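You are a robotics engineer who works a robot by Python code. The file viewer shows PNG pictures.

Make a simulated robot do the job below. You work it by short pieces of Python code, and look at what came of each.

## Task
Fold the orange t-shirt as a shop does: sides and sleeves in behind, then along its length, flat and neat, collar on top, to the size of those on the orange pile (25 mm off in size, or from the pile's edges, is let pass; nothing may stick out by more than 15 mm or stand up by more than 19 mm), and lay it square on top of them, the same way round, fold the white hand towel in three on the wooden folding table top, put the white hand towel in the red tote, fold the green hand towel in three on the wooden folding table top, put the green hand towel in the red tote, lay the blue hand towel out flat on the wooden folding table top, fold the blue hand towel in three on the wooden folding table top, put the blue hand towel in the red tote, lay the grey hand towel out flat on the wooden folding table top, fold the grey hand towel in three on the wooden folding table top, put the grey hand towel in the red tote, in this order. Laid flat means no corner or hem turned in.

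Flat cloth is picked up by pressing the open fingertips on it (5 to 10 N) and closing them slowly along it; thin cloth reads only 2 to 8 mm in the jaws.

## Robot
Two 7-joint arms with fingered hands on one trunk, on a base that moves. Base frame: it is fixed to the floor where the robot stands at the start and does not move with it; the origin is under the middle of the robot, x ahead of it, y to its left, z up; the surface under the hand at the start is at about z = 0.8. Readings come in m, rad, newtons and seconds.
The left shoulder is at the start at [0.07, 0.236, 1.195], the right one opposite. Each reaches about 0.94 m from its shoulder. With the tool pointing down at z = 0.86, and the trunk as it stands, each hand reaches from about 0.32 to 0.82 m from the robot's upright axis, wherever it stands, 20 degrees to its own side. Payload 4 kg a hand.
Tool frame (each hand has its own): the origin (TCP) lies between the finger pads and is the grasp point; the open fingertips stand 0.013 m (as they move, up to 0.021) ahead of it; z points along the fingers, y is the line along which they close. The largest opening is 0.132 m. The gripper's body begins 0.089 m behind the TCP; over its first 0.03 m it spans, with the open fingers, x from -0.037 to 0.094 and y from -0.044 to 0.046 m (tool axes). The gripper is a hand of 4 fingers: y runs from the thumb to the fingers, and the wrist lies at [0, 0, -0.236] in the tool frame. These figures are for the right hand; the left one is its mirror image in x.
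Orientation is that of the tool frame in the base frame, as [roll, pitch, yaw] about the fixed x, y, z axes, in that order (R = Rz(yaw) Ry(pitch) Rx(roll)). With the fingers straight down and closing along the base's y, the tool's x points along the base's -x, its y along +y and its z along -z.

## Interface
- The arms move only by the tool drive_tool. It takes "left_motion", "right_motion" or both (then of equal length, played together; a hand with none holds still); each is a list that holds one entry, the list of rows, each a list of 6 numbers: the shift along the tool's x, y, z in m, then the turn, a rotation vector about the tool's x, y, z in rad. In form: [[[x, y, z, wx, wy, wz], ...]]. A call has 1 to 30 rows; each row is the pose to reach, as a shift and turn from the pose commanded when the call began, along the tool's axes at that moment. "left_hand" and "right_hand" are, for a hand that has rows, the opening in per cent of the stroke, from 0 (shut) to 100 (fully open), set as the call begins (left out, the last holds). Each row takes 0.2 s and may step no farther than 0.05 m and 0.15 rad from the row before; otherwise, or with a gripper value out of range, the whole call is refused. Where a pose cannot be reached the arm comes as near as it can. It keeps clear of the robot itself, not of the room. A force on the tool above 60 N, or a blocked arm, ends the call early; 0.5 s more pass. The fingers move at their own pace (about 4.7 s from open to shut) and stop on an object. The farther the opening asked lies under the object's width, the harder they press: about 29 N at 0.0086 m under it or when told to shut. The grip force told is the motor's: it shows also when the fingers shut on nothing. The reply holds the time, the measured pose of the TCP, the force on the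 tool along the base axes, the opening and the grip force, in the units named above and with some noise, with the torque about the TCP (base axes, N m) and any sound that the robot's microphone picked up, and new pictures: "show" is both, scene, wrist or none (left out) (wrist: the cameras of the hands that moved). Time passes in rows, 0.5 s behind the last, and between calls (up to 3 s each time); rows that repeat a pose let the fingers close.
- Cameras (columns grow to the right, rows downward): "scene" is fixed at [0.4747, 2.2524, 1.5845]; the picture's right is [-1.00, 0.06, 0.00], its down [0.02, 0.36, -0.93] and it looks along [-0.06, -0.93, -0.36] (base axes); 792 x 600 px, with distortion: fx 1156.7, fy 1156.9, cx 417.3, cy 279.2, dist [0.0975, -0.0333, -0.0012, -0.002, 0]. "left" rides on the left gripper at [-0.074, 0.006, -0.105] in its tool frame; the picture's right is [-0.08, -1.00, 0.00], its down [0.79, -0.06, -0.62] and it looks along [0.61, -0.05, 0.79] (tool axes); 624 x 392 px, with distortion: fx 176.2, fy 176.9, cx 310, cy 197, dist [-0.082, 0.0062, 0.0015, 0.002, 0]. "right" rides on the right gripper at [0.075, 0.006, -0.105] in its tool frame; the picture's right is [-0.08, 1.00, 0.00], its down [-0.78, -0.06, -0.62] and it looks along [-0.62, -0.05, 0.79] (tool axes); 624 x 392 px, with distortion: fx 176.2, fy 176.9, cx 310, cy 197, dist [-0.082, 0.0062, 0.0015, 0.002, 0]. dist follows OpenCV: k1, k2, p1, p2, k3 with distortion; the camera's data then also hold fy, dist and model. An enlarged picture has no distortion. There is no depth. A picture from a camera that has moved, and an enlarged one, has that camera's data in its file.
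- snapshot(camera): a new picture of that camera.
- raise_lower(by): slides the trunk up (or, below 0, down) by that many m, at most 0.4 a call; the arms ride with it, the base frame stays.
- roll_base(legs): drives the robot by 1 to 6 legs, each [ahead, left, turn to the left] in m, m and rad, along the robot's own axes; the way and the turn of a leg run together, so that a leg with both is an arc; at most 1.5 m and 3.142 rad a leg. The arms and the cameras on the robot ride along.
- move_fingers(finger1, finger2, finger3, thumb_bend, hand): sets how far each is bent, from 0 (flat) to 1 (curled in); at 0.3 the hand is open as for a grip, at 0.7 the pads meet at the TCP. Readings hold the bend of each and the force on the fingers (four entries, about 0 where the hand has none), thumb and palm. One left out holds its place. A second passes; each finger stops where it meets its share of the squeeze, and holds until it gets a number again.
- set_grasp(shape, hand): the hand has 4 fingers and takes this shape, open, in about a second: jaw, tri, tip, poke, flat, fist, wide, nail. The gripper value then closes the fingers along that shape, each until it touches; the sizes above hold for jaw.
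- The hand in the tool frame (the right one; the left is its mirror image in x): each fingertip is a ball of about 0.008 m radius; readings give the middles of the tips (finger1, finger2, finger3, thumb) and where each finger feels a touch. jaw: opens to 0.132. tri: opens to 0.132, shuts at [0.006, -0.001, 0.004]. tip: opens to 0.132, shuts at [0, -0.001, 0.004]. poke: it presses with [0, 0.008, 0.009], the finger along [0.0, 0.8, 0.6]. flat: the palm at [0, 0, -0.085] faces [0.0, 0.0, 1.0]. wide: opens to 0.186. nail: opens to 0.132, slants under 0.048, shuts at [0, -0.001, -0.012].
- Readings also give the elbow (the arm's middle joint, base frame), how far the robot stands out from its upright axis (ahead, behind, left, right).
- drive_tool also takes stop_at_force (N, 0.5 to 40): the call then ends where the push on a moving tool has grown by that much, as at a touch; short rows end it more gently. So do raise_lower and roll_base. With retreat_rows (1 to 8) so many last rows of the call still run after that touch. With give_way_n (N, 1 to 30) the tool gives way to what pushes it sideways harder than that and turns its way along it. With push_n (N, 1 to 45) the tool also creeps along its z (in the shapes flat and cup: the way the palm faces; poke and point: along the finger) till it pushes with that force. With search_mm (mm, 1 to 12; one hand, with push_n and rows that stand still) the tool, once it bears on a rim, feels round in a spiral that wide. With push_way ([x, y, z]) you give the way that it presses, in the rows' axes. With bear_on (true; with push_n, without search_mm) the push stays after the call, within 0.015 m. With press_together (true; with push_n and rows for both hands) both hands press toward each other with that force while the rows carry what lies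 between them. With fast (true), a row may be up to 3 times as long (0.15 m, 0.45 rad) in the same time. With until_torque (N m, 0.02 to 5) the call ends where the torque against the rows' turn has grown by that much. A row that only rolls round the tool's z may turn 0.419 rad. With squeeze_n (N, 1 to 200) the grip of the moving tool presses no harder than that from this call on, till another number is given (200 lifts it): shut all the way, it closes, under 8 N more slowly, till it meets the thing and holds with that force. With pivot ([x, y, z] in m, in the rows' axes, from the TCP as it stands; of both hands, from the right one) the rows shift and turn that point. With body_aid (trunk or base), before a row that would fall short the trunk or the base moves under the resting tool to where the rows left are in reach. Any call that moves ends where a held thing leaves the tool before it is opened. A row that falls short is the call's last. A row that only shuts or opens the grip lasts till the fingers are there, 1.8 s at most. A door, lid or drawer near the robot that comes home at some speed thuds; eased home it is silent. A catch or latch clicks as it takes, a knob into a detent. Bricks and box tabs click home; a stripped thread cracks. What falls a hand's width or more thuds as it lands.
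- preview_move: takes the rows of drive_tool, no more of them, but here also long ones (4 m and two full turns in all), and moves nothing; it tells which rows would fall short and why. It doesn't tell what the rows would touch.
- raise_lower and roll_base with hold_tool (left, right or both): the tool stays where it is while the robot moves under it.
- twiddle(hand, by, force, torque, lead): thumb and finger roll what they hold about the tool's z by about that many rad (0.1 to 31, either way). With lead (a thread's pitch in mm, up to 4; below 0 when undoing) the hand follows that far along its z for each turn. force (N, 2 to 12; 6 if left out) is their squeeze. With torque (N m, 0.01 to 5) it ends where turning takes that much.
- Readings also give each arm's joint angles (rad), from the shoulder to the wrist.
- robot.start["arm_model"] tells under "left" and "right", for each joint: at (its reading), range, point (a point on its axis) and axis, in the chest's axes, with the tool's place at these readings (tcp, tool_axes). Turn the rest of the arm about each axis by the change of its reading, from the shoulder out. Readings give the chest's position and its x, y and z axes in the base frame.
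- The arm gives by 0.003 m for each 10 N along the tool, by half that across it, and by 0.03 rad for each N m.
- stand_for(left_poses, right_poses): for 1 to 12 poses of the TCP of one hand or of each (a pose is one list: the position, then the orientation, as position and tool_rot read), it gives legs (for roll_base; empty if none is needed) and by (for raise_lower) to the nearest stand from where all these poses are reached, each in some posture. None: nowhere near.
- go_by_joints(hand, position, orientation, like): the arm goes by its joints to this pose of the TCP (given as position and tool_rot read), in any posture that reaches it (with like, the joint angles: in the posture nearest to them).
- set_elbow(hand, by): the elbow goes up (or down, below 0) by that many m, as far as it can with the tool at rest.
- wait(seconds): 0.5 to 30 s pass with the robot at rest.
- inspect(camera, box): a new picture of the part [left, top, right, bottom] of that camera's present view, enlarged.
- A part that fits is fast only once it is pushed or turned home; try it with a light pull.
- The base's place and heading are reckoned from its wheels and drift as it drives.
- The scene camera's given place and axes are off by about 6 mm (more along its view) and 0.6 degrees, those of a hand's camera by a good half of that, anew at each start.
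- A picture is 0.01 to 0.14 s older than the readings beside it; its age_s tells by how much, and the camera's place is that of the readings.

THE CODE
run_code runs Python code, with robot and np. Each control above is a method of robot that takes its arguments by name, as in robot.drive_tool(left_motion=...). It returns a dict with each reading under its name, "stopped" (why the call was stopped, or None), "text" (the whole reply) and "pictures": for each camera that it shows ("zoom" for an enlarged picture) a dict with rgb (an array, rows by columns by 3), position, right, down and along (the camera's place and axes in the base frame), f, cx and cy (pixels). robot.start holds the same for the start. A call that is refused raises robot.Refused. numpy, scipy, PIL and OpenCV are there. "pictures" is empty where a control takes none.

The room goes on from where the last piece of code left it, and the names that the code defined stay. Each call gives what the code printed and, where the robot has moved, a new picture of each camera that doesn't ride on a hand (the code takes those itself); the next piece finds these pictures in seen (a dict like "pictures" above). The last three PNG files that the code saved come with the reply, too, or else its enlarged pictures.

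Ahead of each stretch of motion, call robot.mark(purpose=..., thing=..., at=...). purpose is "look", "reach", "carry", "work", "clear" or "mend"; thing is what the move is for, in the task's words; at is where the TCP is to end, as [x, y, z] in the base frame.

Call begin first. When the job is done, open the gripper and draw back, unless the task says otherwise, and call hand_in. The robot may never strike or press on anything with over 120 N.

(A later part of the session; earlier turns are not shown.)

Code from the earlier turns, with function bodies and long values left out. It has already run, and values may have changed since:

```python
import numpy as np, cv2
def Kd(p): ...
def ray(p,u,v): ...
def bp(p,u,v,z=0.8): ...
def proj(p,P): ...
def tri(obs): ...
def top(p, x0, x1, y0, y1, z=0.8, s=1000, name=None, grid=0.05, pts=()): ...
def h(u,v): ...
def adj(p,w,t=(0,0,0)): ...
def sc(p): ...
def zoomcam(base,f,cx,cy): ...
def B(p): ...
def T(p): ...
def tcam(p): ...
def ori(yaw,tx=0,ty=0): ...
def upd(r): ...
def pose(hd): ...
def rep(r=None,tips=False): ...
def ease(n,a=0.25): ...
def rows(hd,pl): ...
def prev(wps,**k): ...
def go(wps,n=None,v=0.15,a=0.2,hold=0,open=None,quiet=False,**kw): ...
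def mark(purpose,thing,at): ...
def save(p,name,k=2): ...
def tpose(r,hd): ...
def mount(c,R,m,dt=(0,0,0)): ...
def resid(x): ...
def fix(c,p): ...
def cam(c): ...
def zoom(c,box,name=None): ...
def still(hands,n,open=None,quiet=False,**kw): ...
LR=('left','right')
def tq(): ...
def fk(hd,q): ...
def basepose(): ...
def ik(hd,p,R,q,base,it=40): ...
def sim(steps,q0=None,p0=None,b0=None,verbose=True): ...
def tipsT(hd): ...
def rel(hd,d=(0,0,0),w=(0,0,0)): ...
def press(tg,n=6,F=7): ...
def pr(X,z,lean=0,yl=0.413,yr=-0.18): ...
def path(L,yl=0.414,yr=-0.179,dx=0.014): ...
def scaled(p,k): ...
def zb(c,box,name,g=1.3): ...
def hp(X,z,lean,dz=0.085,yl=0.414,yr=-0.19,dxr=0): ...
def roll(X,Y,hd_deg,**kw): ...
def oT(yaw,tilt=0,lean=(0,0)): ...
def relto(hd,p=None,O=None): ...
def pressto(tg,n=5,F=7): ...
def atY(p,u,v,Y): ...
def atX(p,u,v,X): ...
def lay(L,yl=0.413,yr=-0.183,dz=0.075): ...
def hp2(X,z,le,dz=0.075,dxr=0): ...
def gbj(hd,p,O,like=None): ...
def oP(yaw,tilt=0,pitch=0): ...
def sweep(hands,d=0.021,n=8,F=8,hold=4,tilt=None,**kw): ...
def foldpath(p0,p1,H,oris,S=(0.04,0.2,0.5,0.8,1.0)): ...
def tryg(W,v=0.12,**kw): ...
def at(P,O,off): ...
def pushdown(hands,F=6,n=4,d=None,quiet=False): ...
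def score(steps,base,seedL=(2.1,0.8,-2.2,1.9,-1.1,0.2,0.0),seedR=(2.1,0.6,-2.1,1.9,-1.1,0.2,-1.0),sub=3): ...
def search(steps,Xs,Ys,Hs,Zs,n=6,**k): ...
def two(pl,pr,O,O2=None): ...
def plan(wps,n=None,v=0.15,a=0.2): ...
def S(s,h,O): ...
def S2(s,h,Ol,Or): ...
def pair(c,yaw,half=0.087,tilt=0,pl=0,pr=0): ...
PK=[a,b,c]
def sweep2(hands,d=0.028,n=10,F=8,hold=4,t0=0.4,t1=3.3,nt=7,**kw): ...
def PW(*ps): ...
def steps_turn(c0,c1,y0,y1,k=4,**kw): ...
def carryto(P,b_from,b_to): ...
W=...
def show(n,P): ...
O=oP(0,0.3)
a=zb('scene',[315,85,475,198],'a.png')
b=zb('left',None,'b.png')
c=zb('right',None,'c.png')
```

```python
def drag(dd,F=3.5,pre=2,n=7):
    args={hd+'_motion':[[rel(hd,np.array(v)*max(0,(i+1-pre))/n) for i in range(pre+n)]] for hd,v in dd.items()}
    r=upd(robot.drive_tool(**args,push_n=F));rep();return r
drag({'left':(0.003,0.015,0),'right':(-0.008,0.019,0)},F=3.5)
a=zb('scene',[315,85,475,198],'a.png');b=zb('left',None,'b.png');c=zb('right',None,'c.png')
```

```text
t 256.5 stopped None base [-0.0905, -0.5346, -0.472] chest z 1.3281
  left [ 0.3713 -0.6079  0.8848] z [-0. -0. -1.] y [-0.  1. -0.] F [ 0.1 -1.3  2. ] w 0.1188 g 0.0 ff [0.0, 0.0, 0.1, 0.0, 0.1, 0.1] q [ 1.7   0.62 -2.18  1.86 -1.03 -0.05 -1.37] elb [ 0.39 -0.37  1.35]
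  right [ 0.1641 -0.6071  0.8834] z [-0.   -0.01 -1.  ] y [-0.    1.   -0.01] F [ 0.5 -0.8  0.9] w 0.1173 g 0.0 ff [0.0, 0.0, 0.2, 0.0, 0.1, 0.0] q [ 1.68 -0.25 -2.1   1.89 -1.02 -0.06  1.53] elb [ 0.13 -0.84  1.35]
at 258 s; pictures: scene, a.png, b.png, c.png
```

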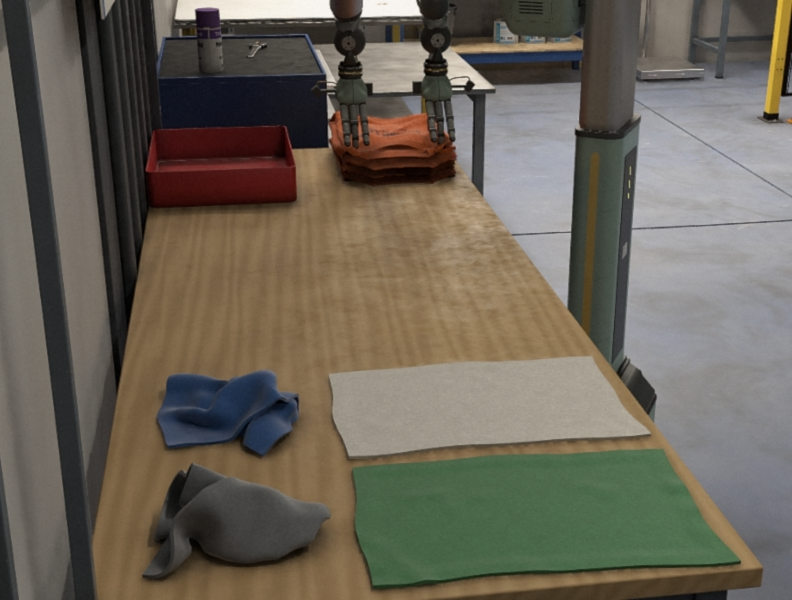

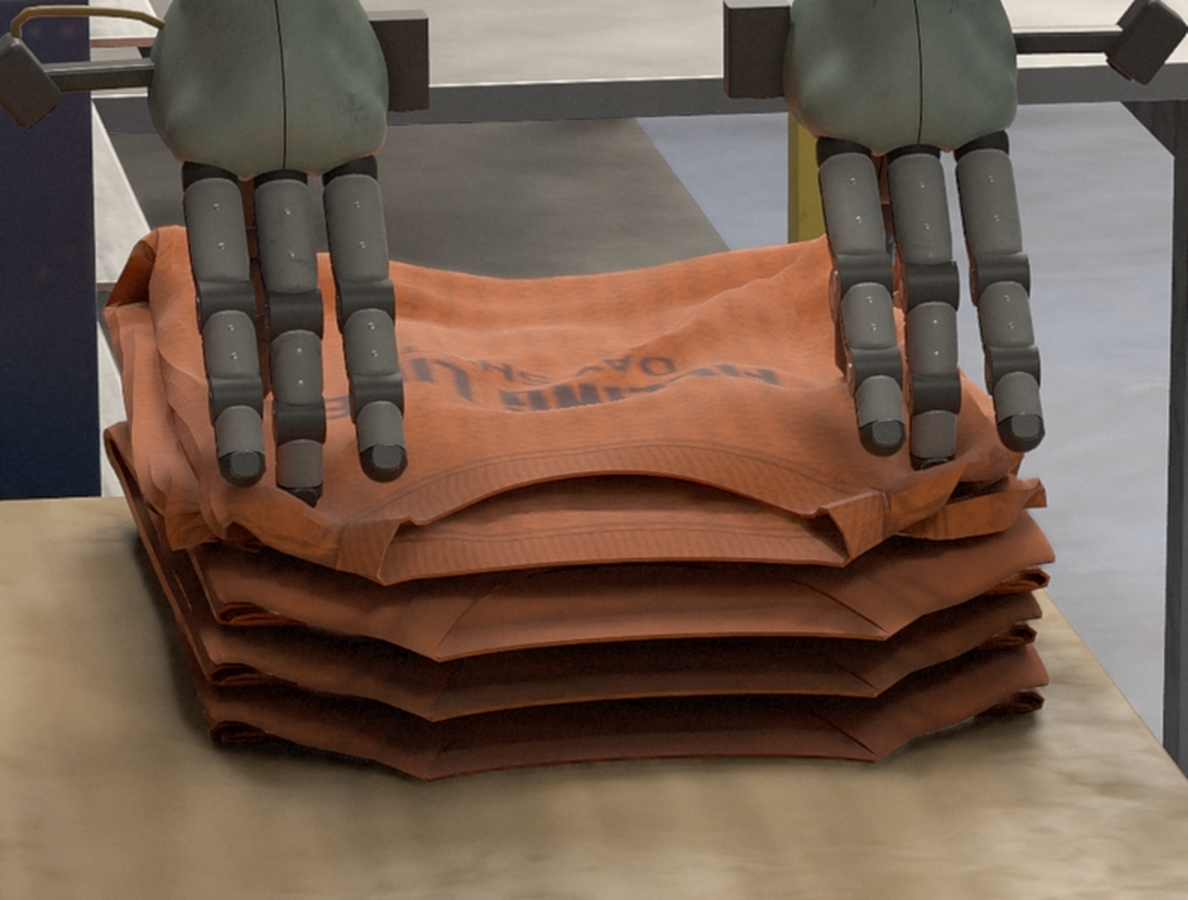

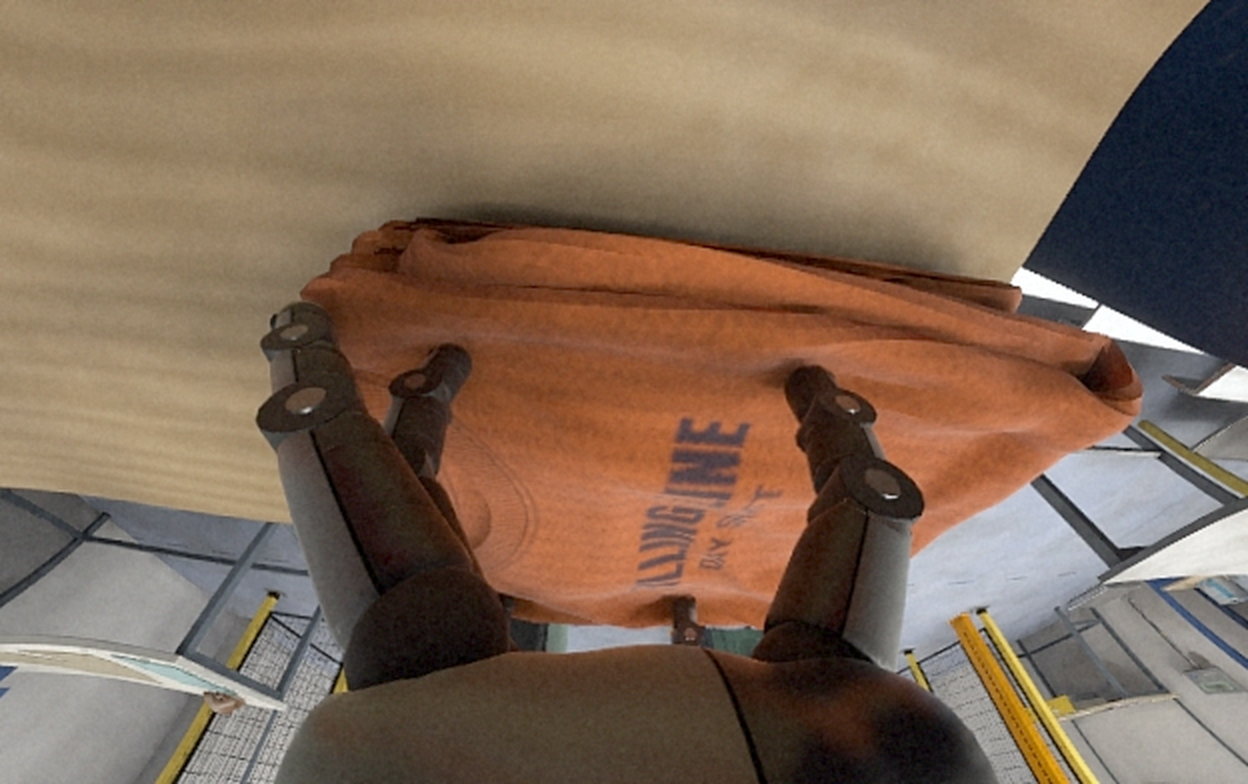

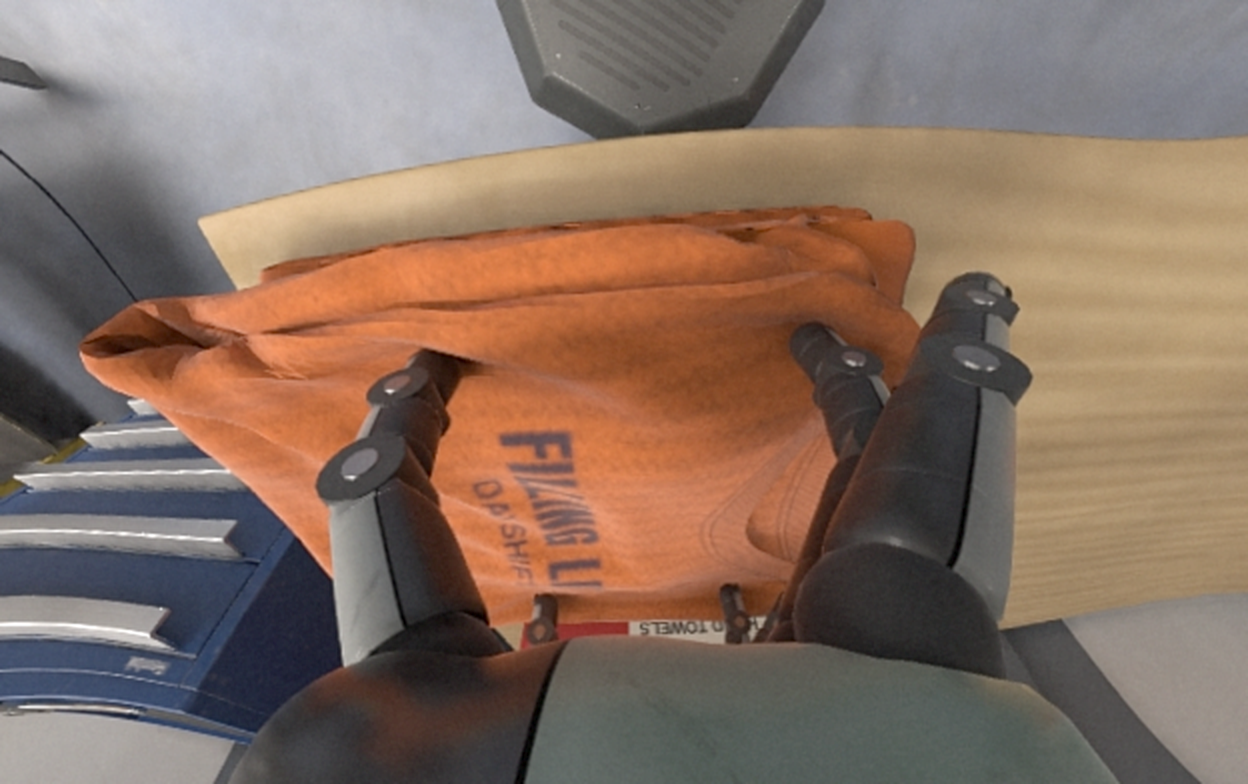

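```python
drag({'left':(0.0,0.010,0),'right':(-0.002,0.012,0)},F=7,pre=3,n=5)
a=zb('scene',[315,85,475,198],'a.png');b=zb('left',None,'b.png');c=zb('right',None,'c.png')
```

```text
t 260.1 stopped None base [-0.0905, -0.5346, -0.472] chest z 1.328
  left [ 0.3712 -0.6002  0.882 ] z [-0.  0. -1.] y [-0.  1.  0.] F [-0.  -3.8  6.5] w 0.1166 g 0.1 ff [0.0, 0.0, 0.0, 0.0, 0.0, 0.0] q [ 1.69  0.64 -2.19  1.88 -1.02 -0.06 -1.38] elb [ 0.39 -0.36  1.35]
  right [ 0.1626 -0.5972  0.8781] z [ 0.   -0.01 -1.  ] y [-0.    1.   -0.01] F [ 0.7 -2.3  4.4] w 0.1173 g 0.1 ff [0.0, 0.0, 0.0, 0.0, 0.0, 0.1] q [ 1.67 -0.28 -2.1   1.87 -1.03 -0.07  1.54] elb [ 0.14 -0.83  1.34]
at 263 s; pictures: scene, a.png, b.png, c.png
```

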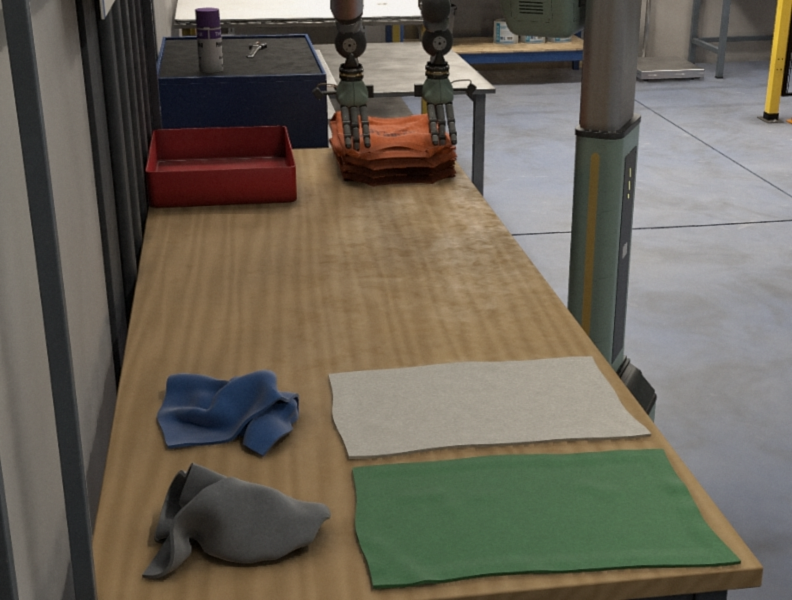

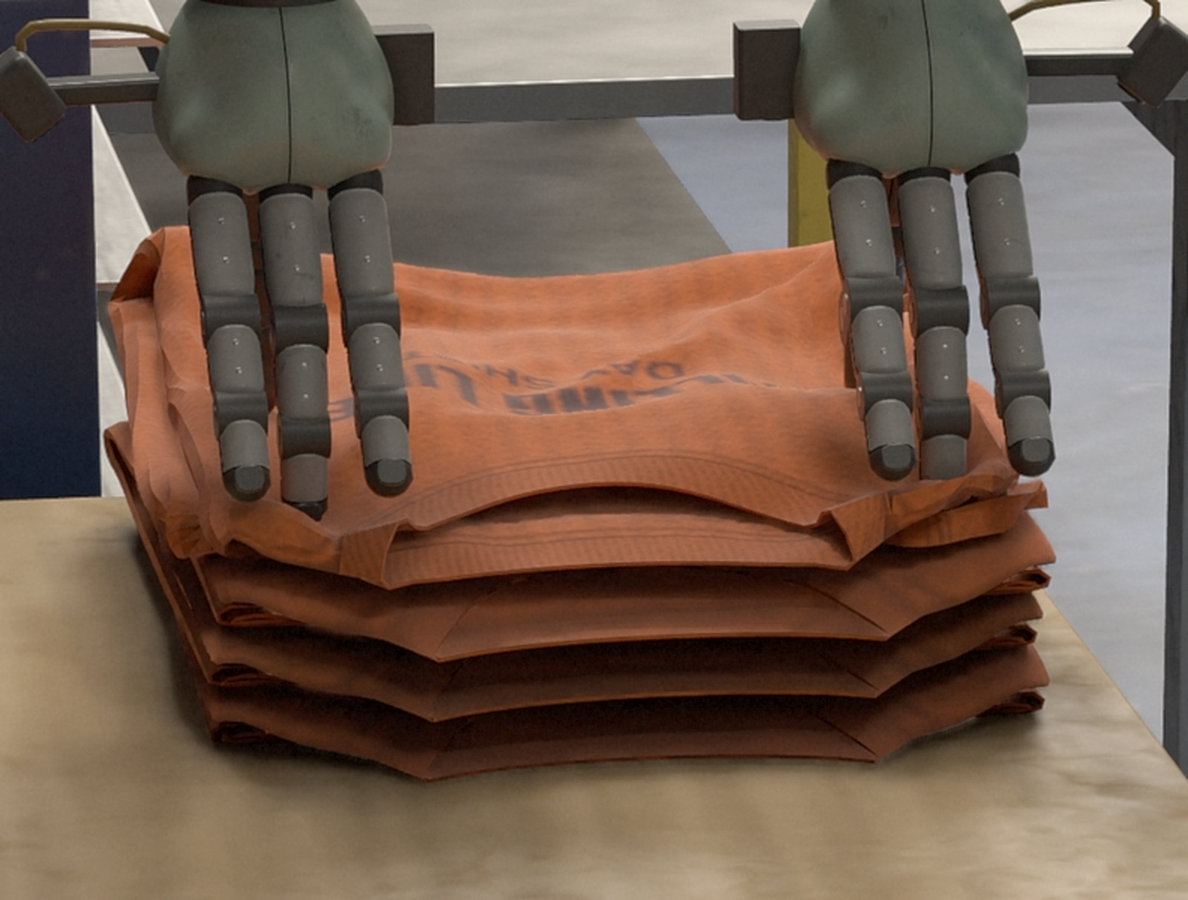

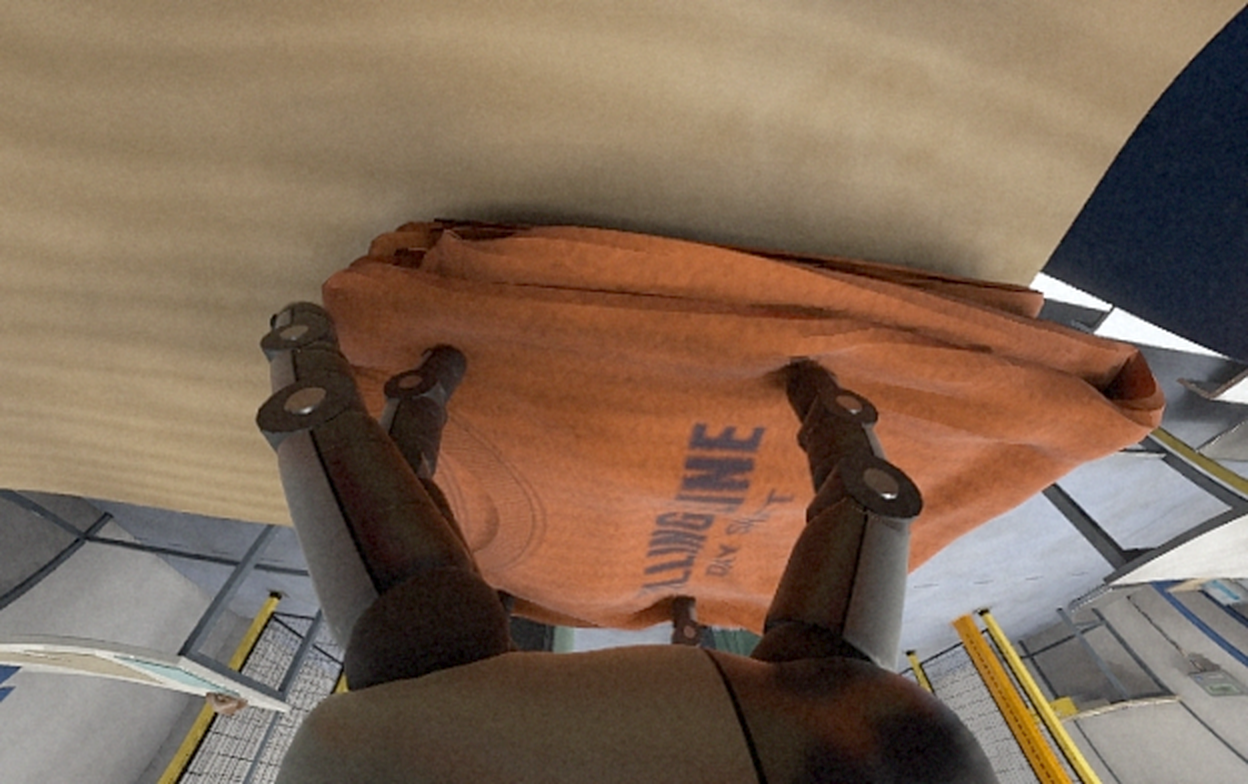

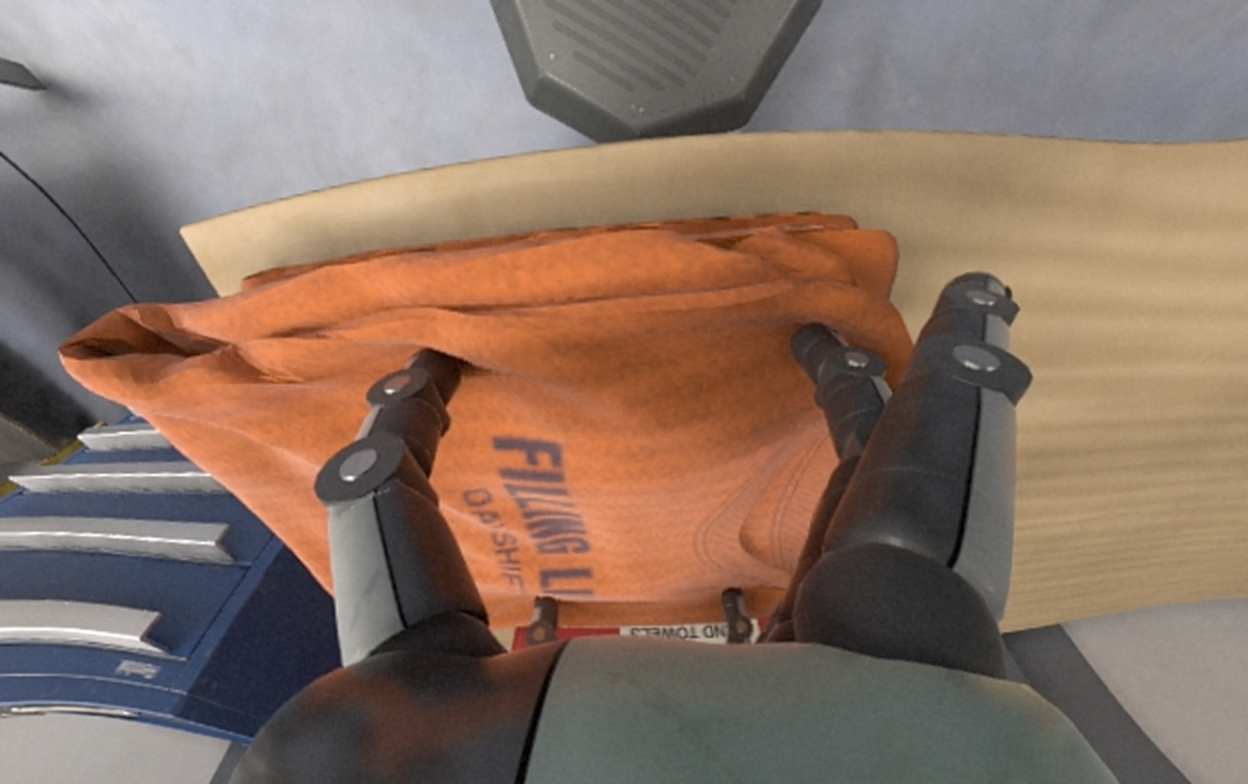

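```python
for nm,u,v,Y in [('near',960,282,0.175),('near corner',1005,297,0.175),('far',400,293,0.15),('far corner',200,315,0.15),('mid',650,307,0.16)]: print(nm,atY(PK[0],u,v,Y).round(3))
a=zb('scene',[322,105,372,143],'a.png',g=1.6);b=zb('left',[470,130,600,240],'b.png');c=zb('right',[15,110,165,230],'c.png')
```

```text
near [0.407 0.175 0.833]
near corner [0.391 0.175 0.826]
far [0.599 0.15  0.83 ]
far corner [0.668 0.15  0.826]
mid [0.514 0.16  0.824]
at 264 s; pictures: a.png, b.png, c.png
```

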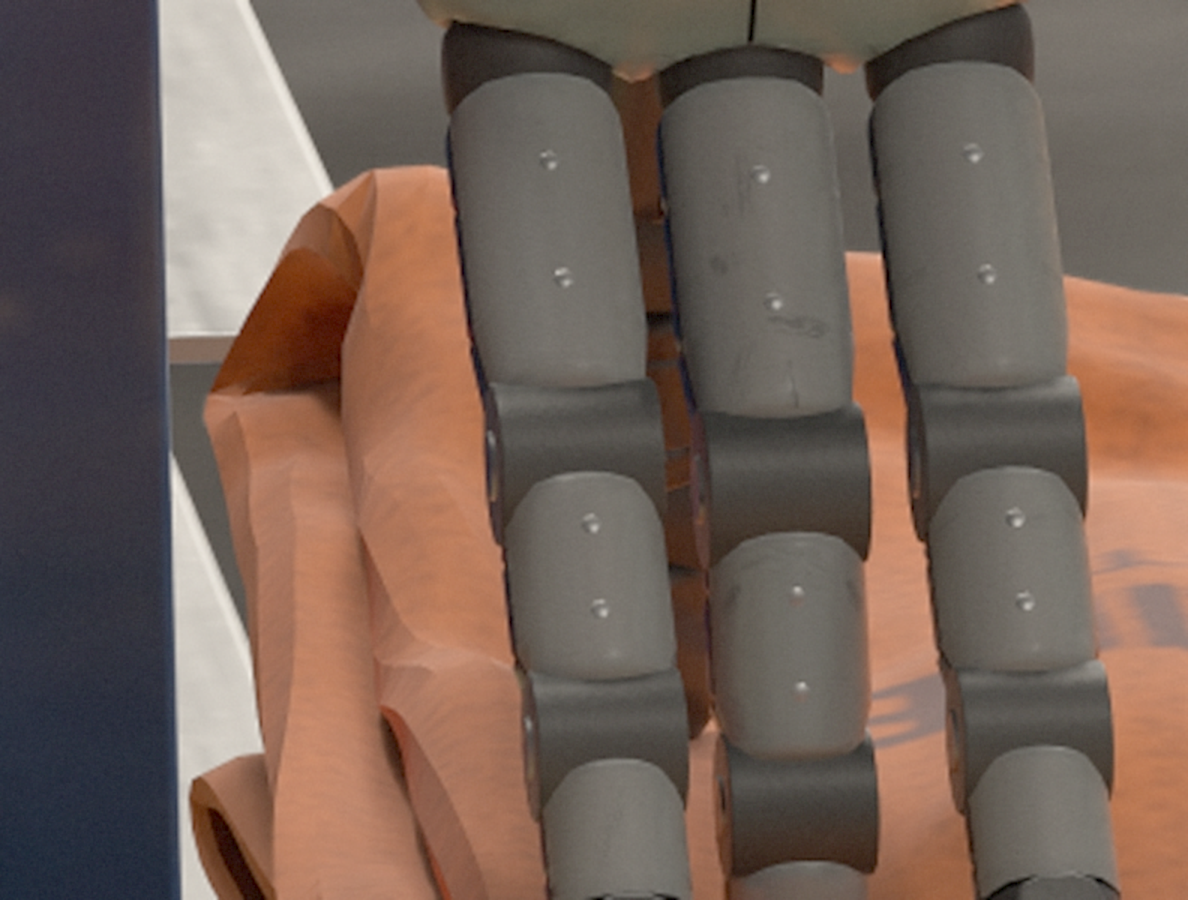

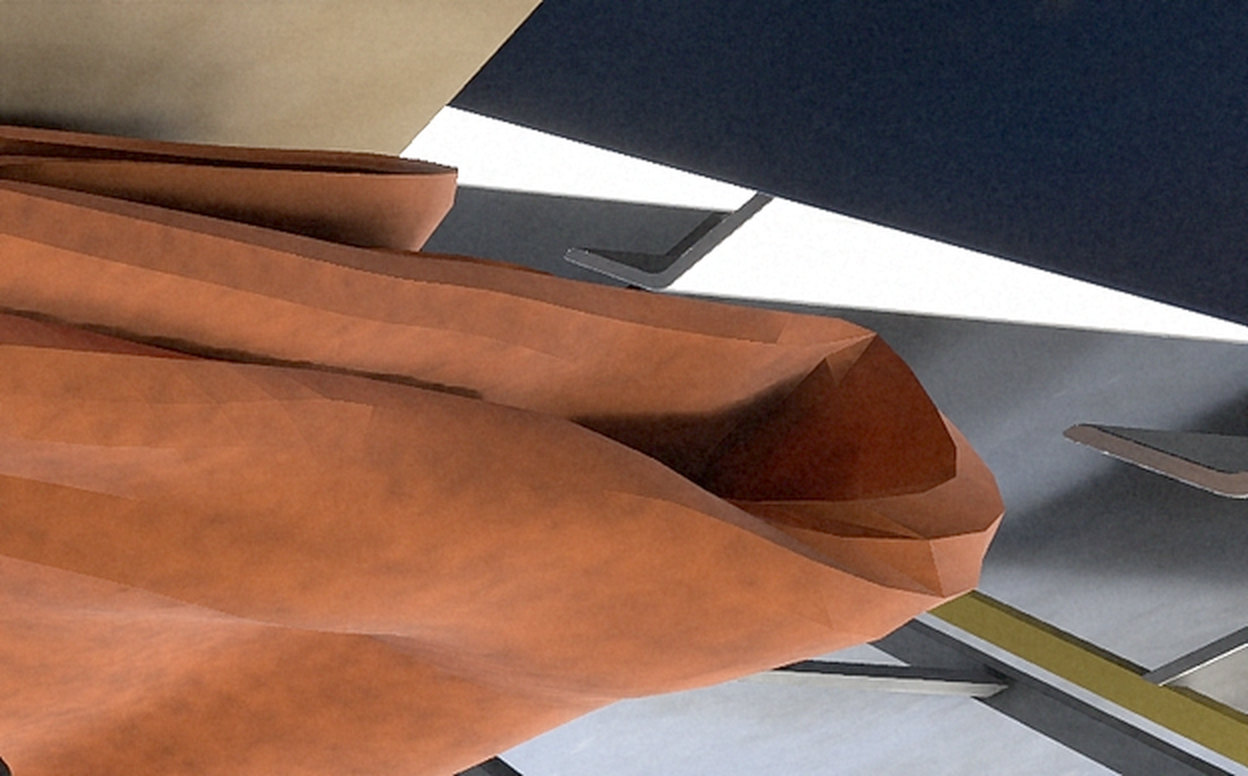

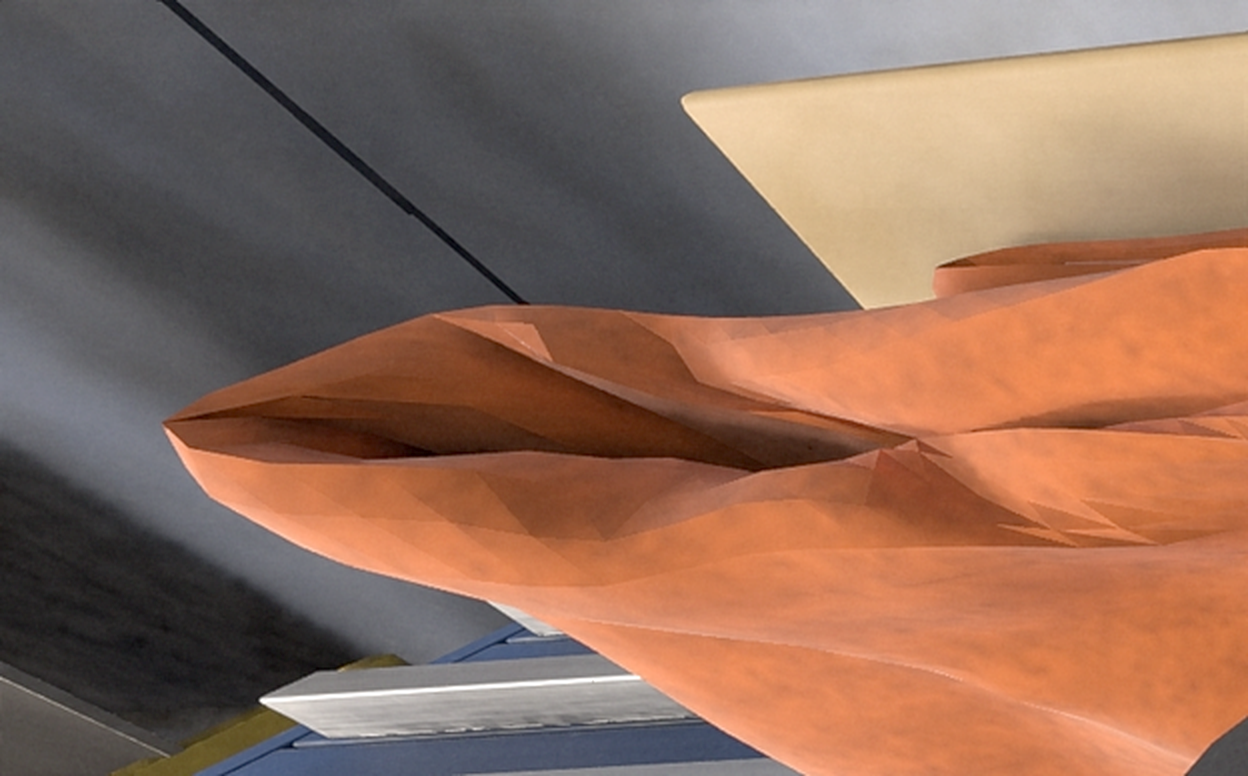

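```python
W1={'left':[((0.371,-0.605,0.925),oP(0)),((0.385,-0.80,0.945),oP(0)),((0.388,-0.862,0.925),oP(0)),((0.388,-0.865,0.893),oP(0))],
    'right':[((0.163,-0.602,0.925),oP(0)),((0.152,-0.80,0.945),oP(0)),((0.148,-0.862,0.925),oP(0)),((0.148,-0.865,0.893),oP(0))]}
prev(W1)
sim([(None,{h:W1[h][k] for h in LR}) for k in range(4)]+[(None,{'left':((0.385,-0.70,0.893),oP(0,-4)),'right':((0.153,-0.70,0.893),oP(0,-4))}),(None,{'left':((0.383,-0.53,0.893),oP(0,-12)),'right':((0.158,-0.53,0.893),oP(0,-12))})]);
```

```text
every row is in reach
left fingertips at the last pose, as now bent (base frame): [[0.478, -0.72, 0.904], [0.458, -0.756, 0.887], [0.432, -0.724, 0.904], [0.471, -0.892, 0.89]]
right fingertips at the last pose, as now bent (base frame): [[0.194, -0.747, 0.903], [0.22, -0.779, 0.886], [0.239, -0.741, 0.903], [0.232, -0.915, 0.888]]
base [ -0.14  -0.52 -32.29   1.33] gap 0.21 | l err 0.000 q [1.8, 0.7, -2.1, 1.9, -1.1, 0.0, -1.4] elb [0.39, -0.35, 1.37] | r err 0.000 q [1.7, -0.2, -2.0, 1.9, -1.1, -0.0, 1.5] elb [0.13, -0.85, 1.36]
base [ -0.14  -0.52 -32.29   1.33] gap 0.21 | l err 0.000 q [1.7, 0.1, -2.1, 1.3, -1.1, 0.3, -1.4] elb [0.34, -0.54, 1.36] | r err 0.000 q [1.8, 0.3, -2.1, 2.1, -1.0, -0.0, 1.2] elb [0.03, -1.01, 1.4]
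base [ -0.14  -0.52 -32.29   1.33] gap 0.20 | l err 0.000 q [1.6, -0.1, -2.2, 0.9, -1.1, 0.4, -1.5] elb [0.3, -0.6, 1.33] | r err 0.000 q [1.8, 0.5, -2.2, 2.1, -1.0, -0.0, 1.0] elb [-0.01, -1.04, 1.39]
base [ -0.14  -0.52 -32.29   1.33] gap 0.20 | l err 0.000 q [1.6, -0.2, -2.2, 0.8, -1.1, 0.4, -1.5] elb [0.29, -0.61, 1.31] | r err 0.000 q [1.7, 0.5, -2.2, 2.0, -1.0, -0.1, 0.9] elb [-0.01, -1.04, 1.36]
base [ -0.14  -0.52 -32.29   1.33] gap 0.20 | l err 0.000 q [1.7, 0.3, -2.1, 1.5, -1.1, 0.1, -1.4] elb [0.37, -0.47, 1.34] | r err 0.000 q [1.6, 0.1, -2.1, 2.0, -1.0, -0.1, 1.3] elb [0.08, -0.96, 1.33]
base [ -0.14  -0.52 -32.29   1.33] gap 0.21 | l err 0.000 q [1.7, 0.6, -2.3, 1.9, -1.2, 0.0, -1.4] elb [0.39, -0.36, 1.36] | r err 0.000 q [1.5, -0.2, -1.9, 1.9, -1.0, -0.1, 1.4] elb [0.12, -0.86, 1.3]
at 264 s; pictures: scene
```

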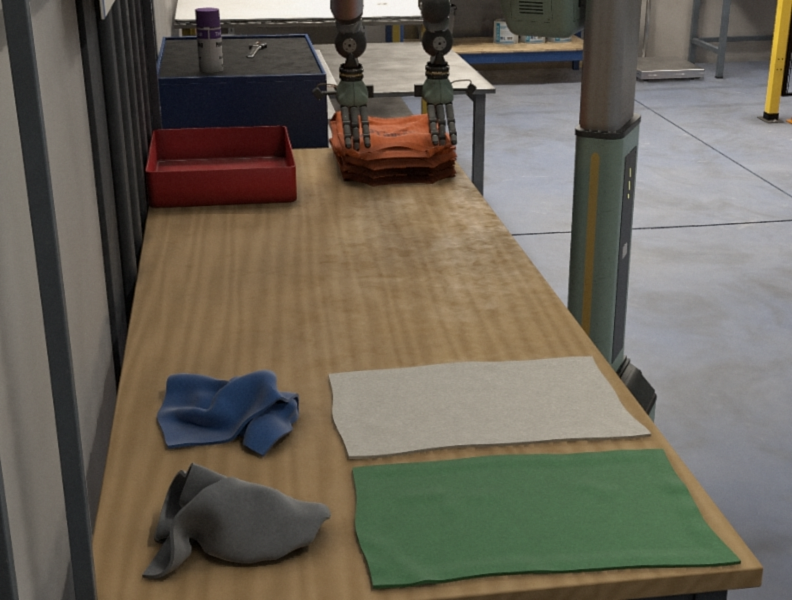

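```python
mark('reach','orange t-shirt',[0.388,-0.865,0.893])
r=go(W1,n=19,open=12)
a=zb('scene',[315,85,475,198],'a.png');b=zb('left',None,'b.png');c=zb('right',None,'c.png')
```

```text
t 268.7 stopped None base [-0.0905, -0.5346, -0.472] chest z 1.3284
  left [ 0.3877 -0.8616  0.8922] z [ 0. -0. -1.] y [-0.  1. -0.] F [0.  0.3 0.4] w 0.0172 g 0.0 ff [0.1, 0.1, 0.1, 0.1, 0.1, 0.1] q [ 1.57 -0.13 -2.16  0.86 -1.1   0.36 -1.5 ] elb [ 0.3  -0.6   1.31]
  right [ 0.1477 -0.8628  0.8914] z [ 0. -0. -1.] y [ 0.  1. -0.] F [0.4 0.4 0.5] w 0.0163 g 0.0 ff [0.1, 0.1, 0.1, 0.1, 0.1, 0.0] q [ 1.71  0.48 -2.17  2.02 -1.03 -0.12  0.91] elb [-0.01 -1.05  1.36]
at 269 s; pictures: scene, a.png, b.png, c.png
```

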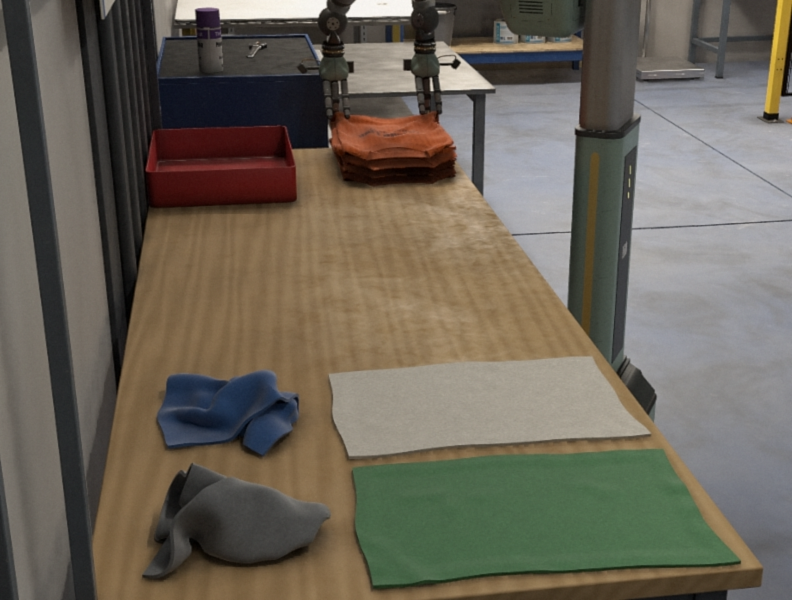

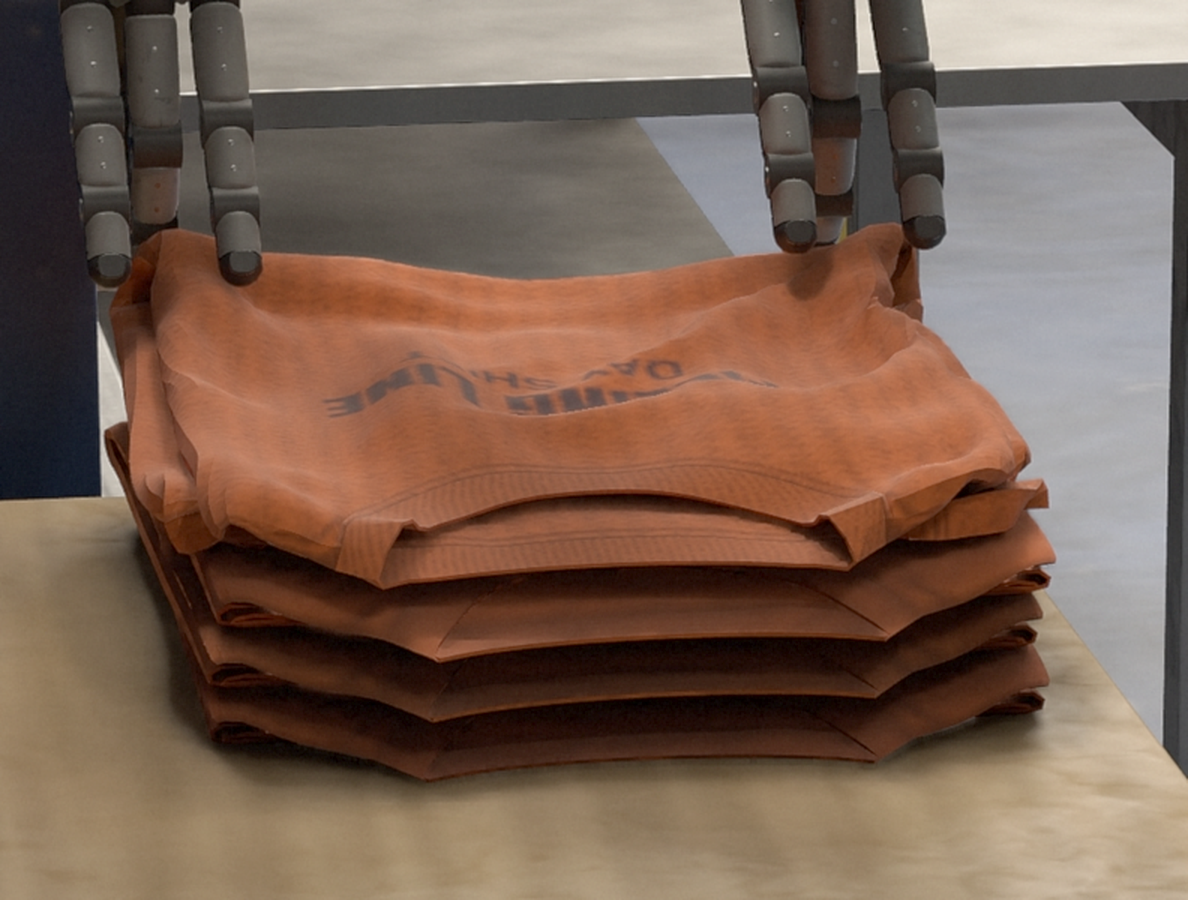

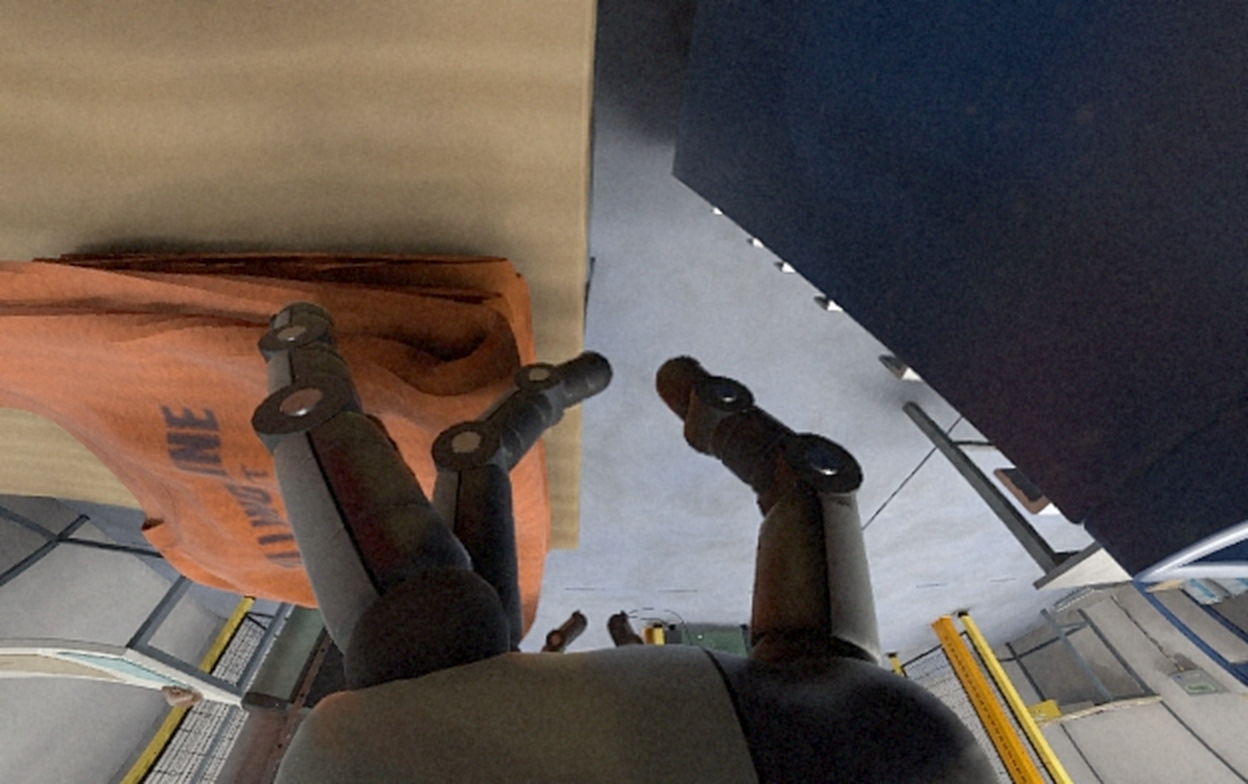

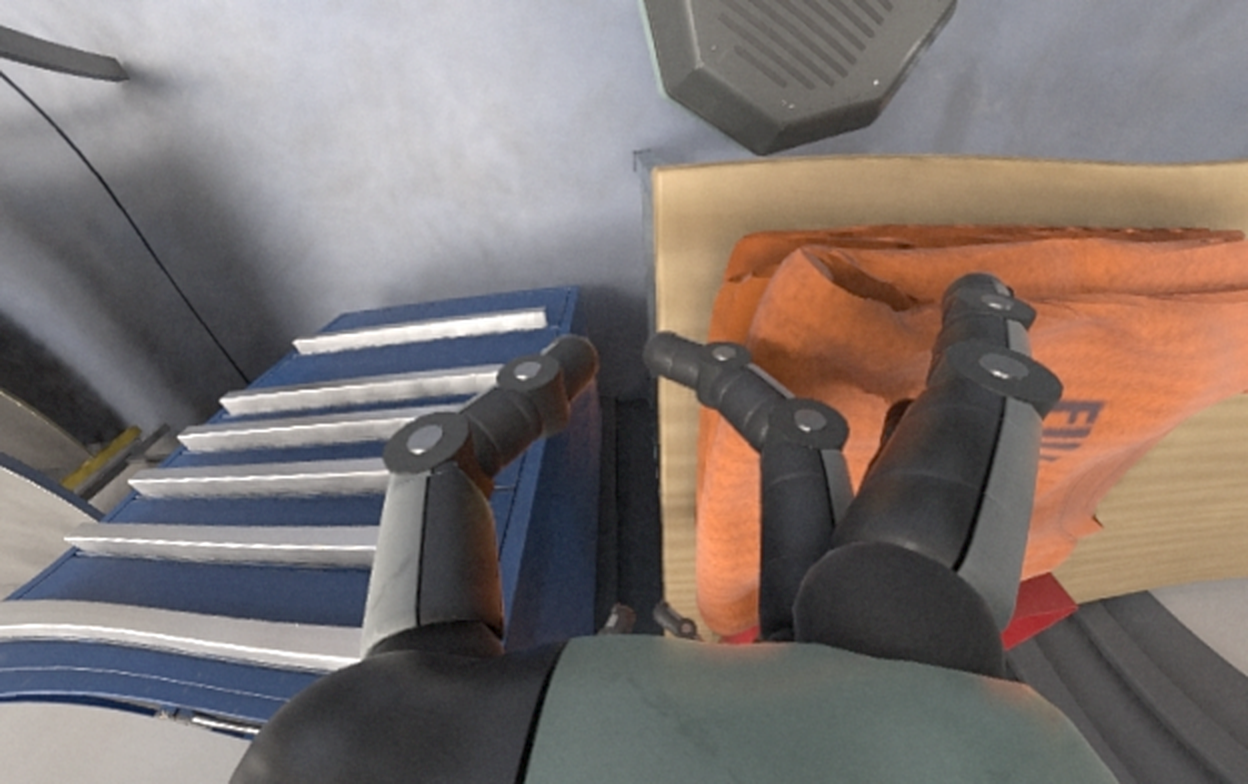

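```python
print('L pile',bp(b,524,280,0.85).round(3),bp(b,533,335,0.85).round(3),'packet',bp(b,513,325,0.885).round(3),bp(b,520,360,0.885).round(3),bp(b,548,500,0.875).round(3))
print('R pile',bp(c,727,277,0.852).round(3),bp(c,711,330,0.85).round(3),'packet',bp(c,800,247,0.9).round(3),bp(c,750,325,0.882).round(3),bp(c,697,490,0.875).round(3),bp(c,697,590,0.875).round(3))
mark('work','orange t-shirt',[0.385,-0.70,0.893])
r=tryg({'left':[((0.387,-0.80,0.893),oP(0,-1)),((0.385,-0.70,0.893),oP(0,-4))],'right':[((0.147,-0.80,0.892),oP(0,-1)),((0.153,-0.70,0.892),oP(0,-4))]},v=0.06)
a=zb('scene',[315,85,475,198],'a.png');b=zb('left',None,'b.png');c=zb('right',None,'c.png')
```

```text
L pile [ 0.406 -0.815  0.85 ] [ 0.379 -0.817  0.85 ] packet [ 0.402 -0.818  0.885] [ 0.388 -0.819  0.885] [ 0.287 -0.824  0.875]
R pile [ 0.136 -0.818  0.852] [ 0.162 -0.822  0.85 ] packet [ 0.11  -0.812  0.9  ] [ 0.143 -0.816  0.882] [ 0.248 -0.828  0.875] [ 0.383 -0.82   0.875]
t 273.6 stopped None base [-0.0905, -0.5346, -0.472] chest z 1.328
  left [ 0.3847 -0.7006  0.8934] z [ 0.    0.06 -1.  ] y [0.01 1.   0.06] F [ 0.3 -0.1  0.9] w 0.015 g 0.1 ff [0.1, 0.0, 0.0, 0.0, 0.0, 0.0] q [ 1.68  0.32 -2.14  1.54 -1.1   0.13 -1.37] elb [ 0.38 -0.47  1.35]
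  right [ 0.1526 -0.6999  0.8918] z [-0.    0.07 -1.  ] y [-0.    1.    0.07] F [ 0.6 -0.5  1.3] w 0.0176 g 0.1 ff [0.0, 0.0, 0.0, 0.0, 0.0, 0.0] q [ 1.6   0.15 -2.03  2.04 -1.07 -0.15  1.26] elb [ 0.08 -0.96  1.33]
at 277 s; pictures: scene, a.png, b.png, c.png
```

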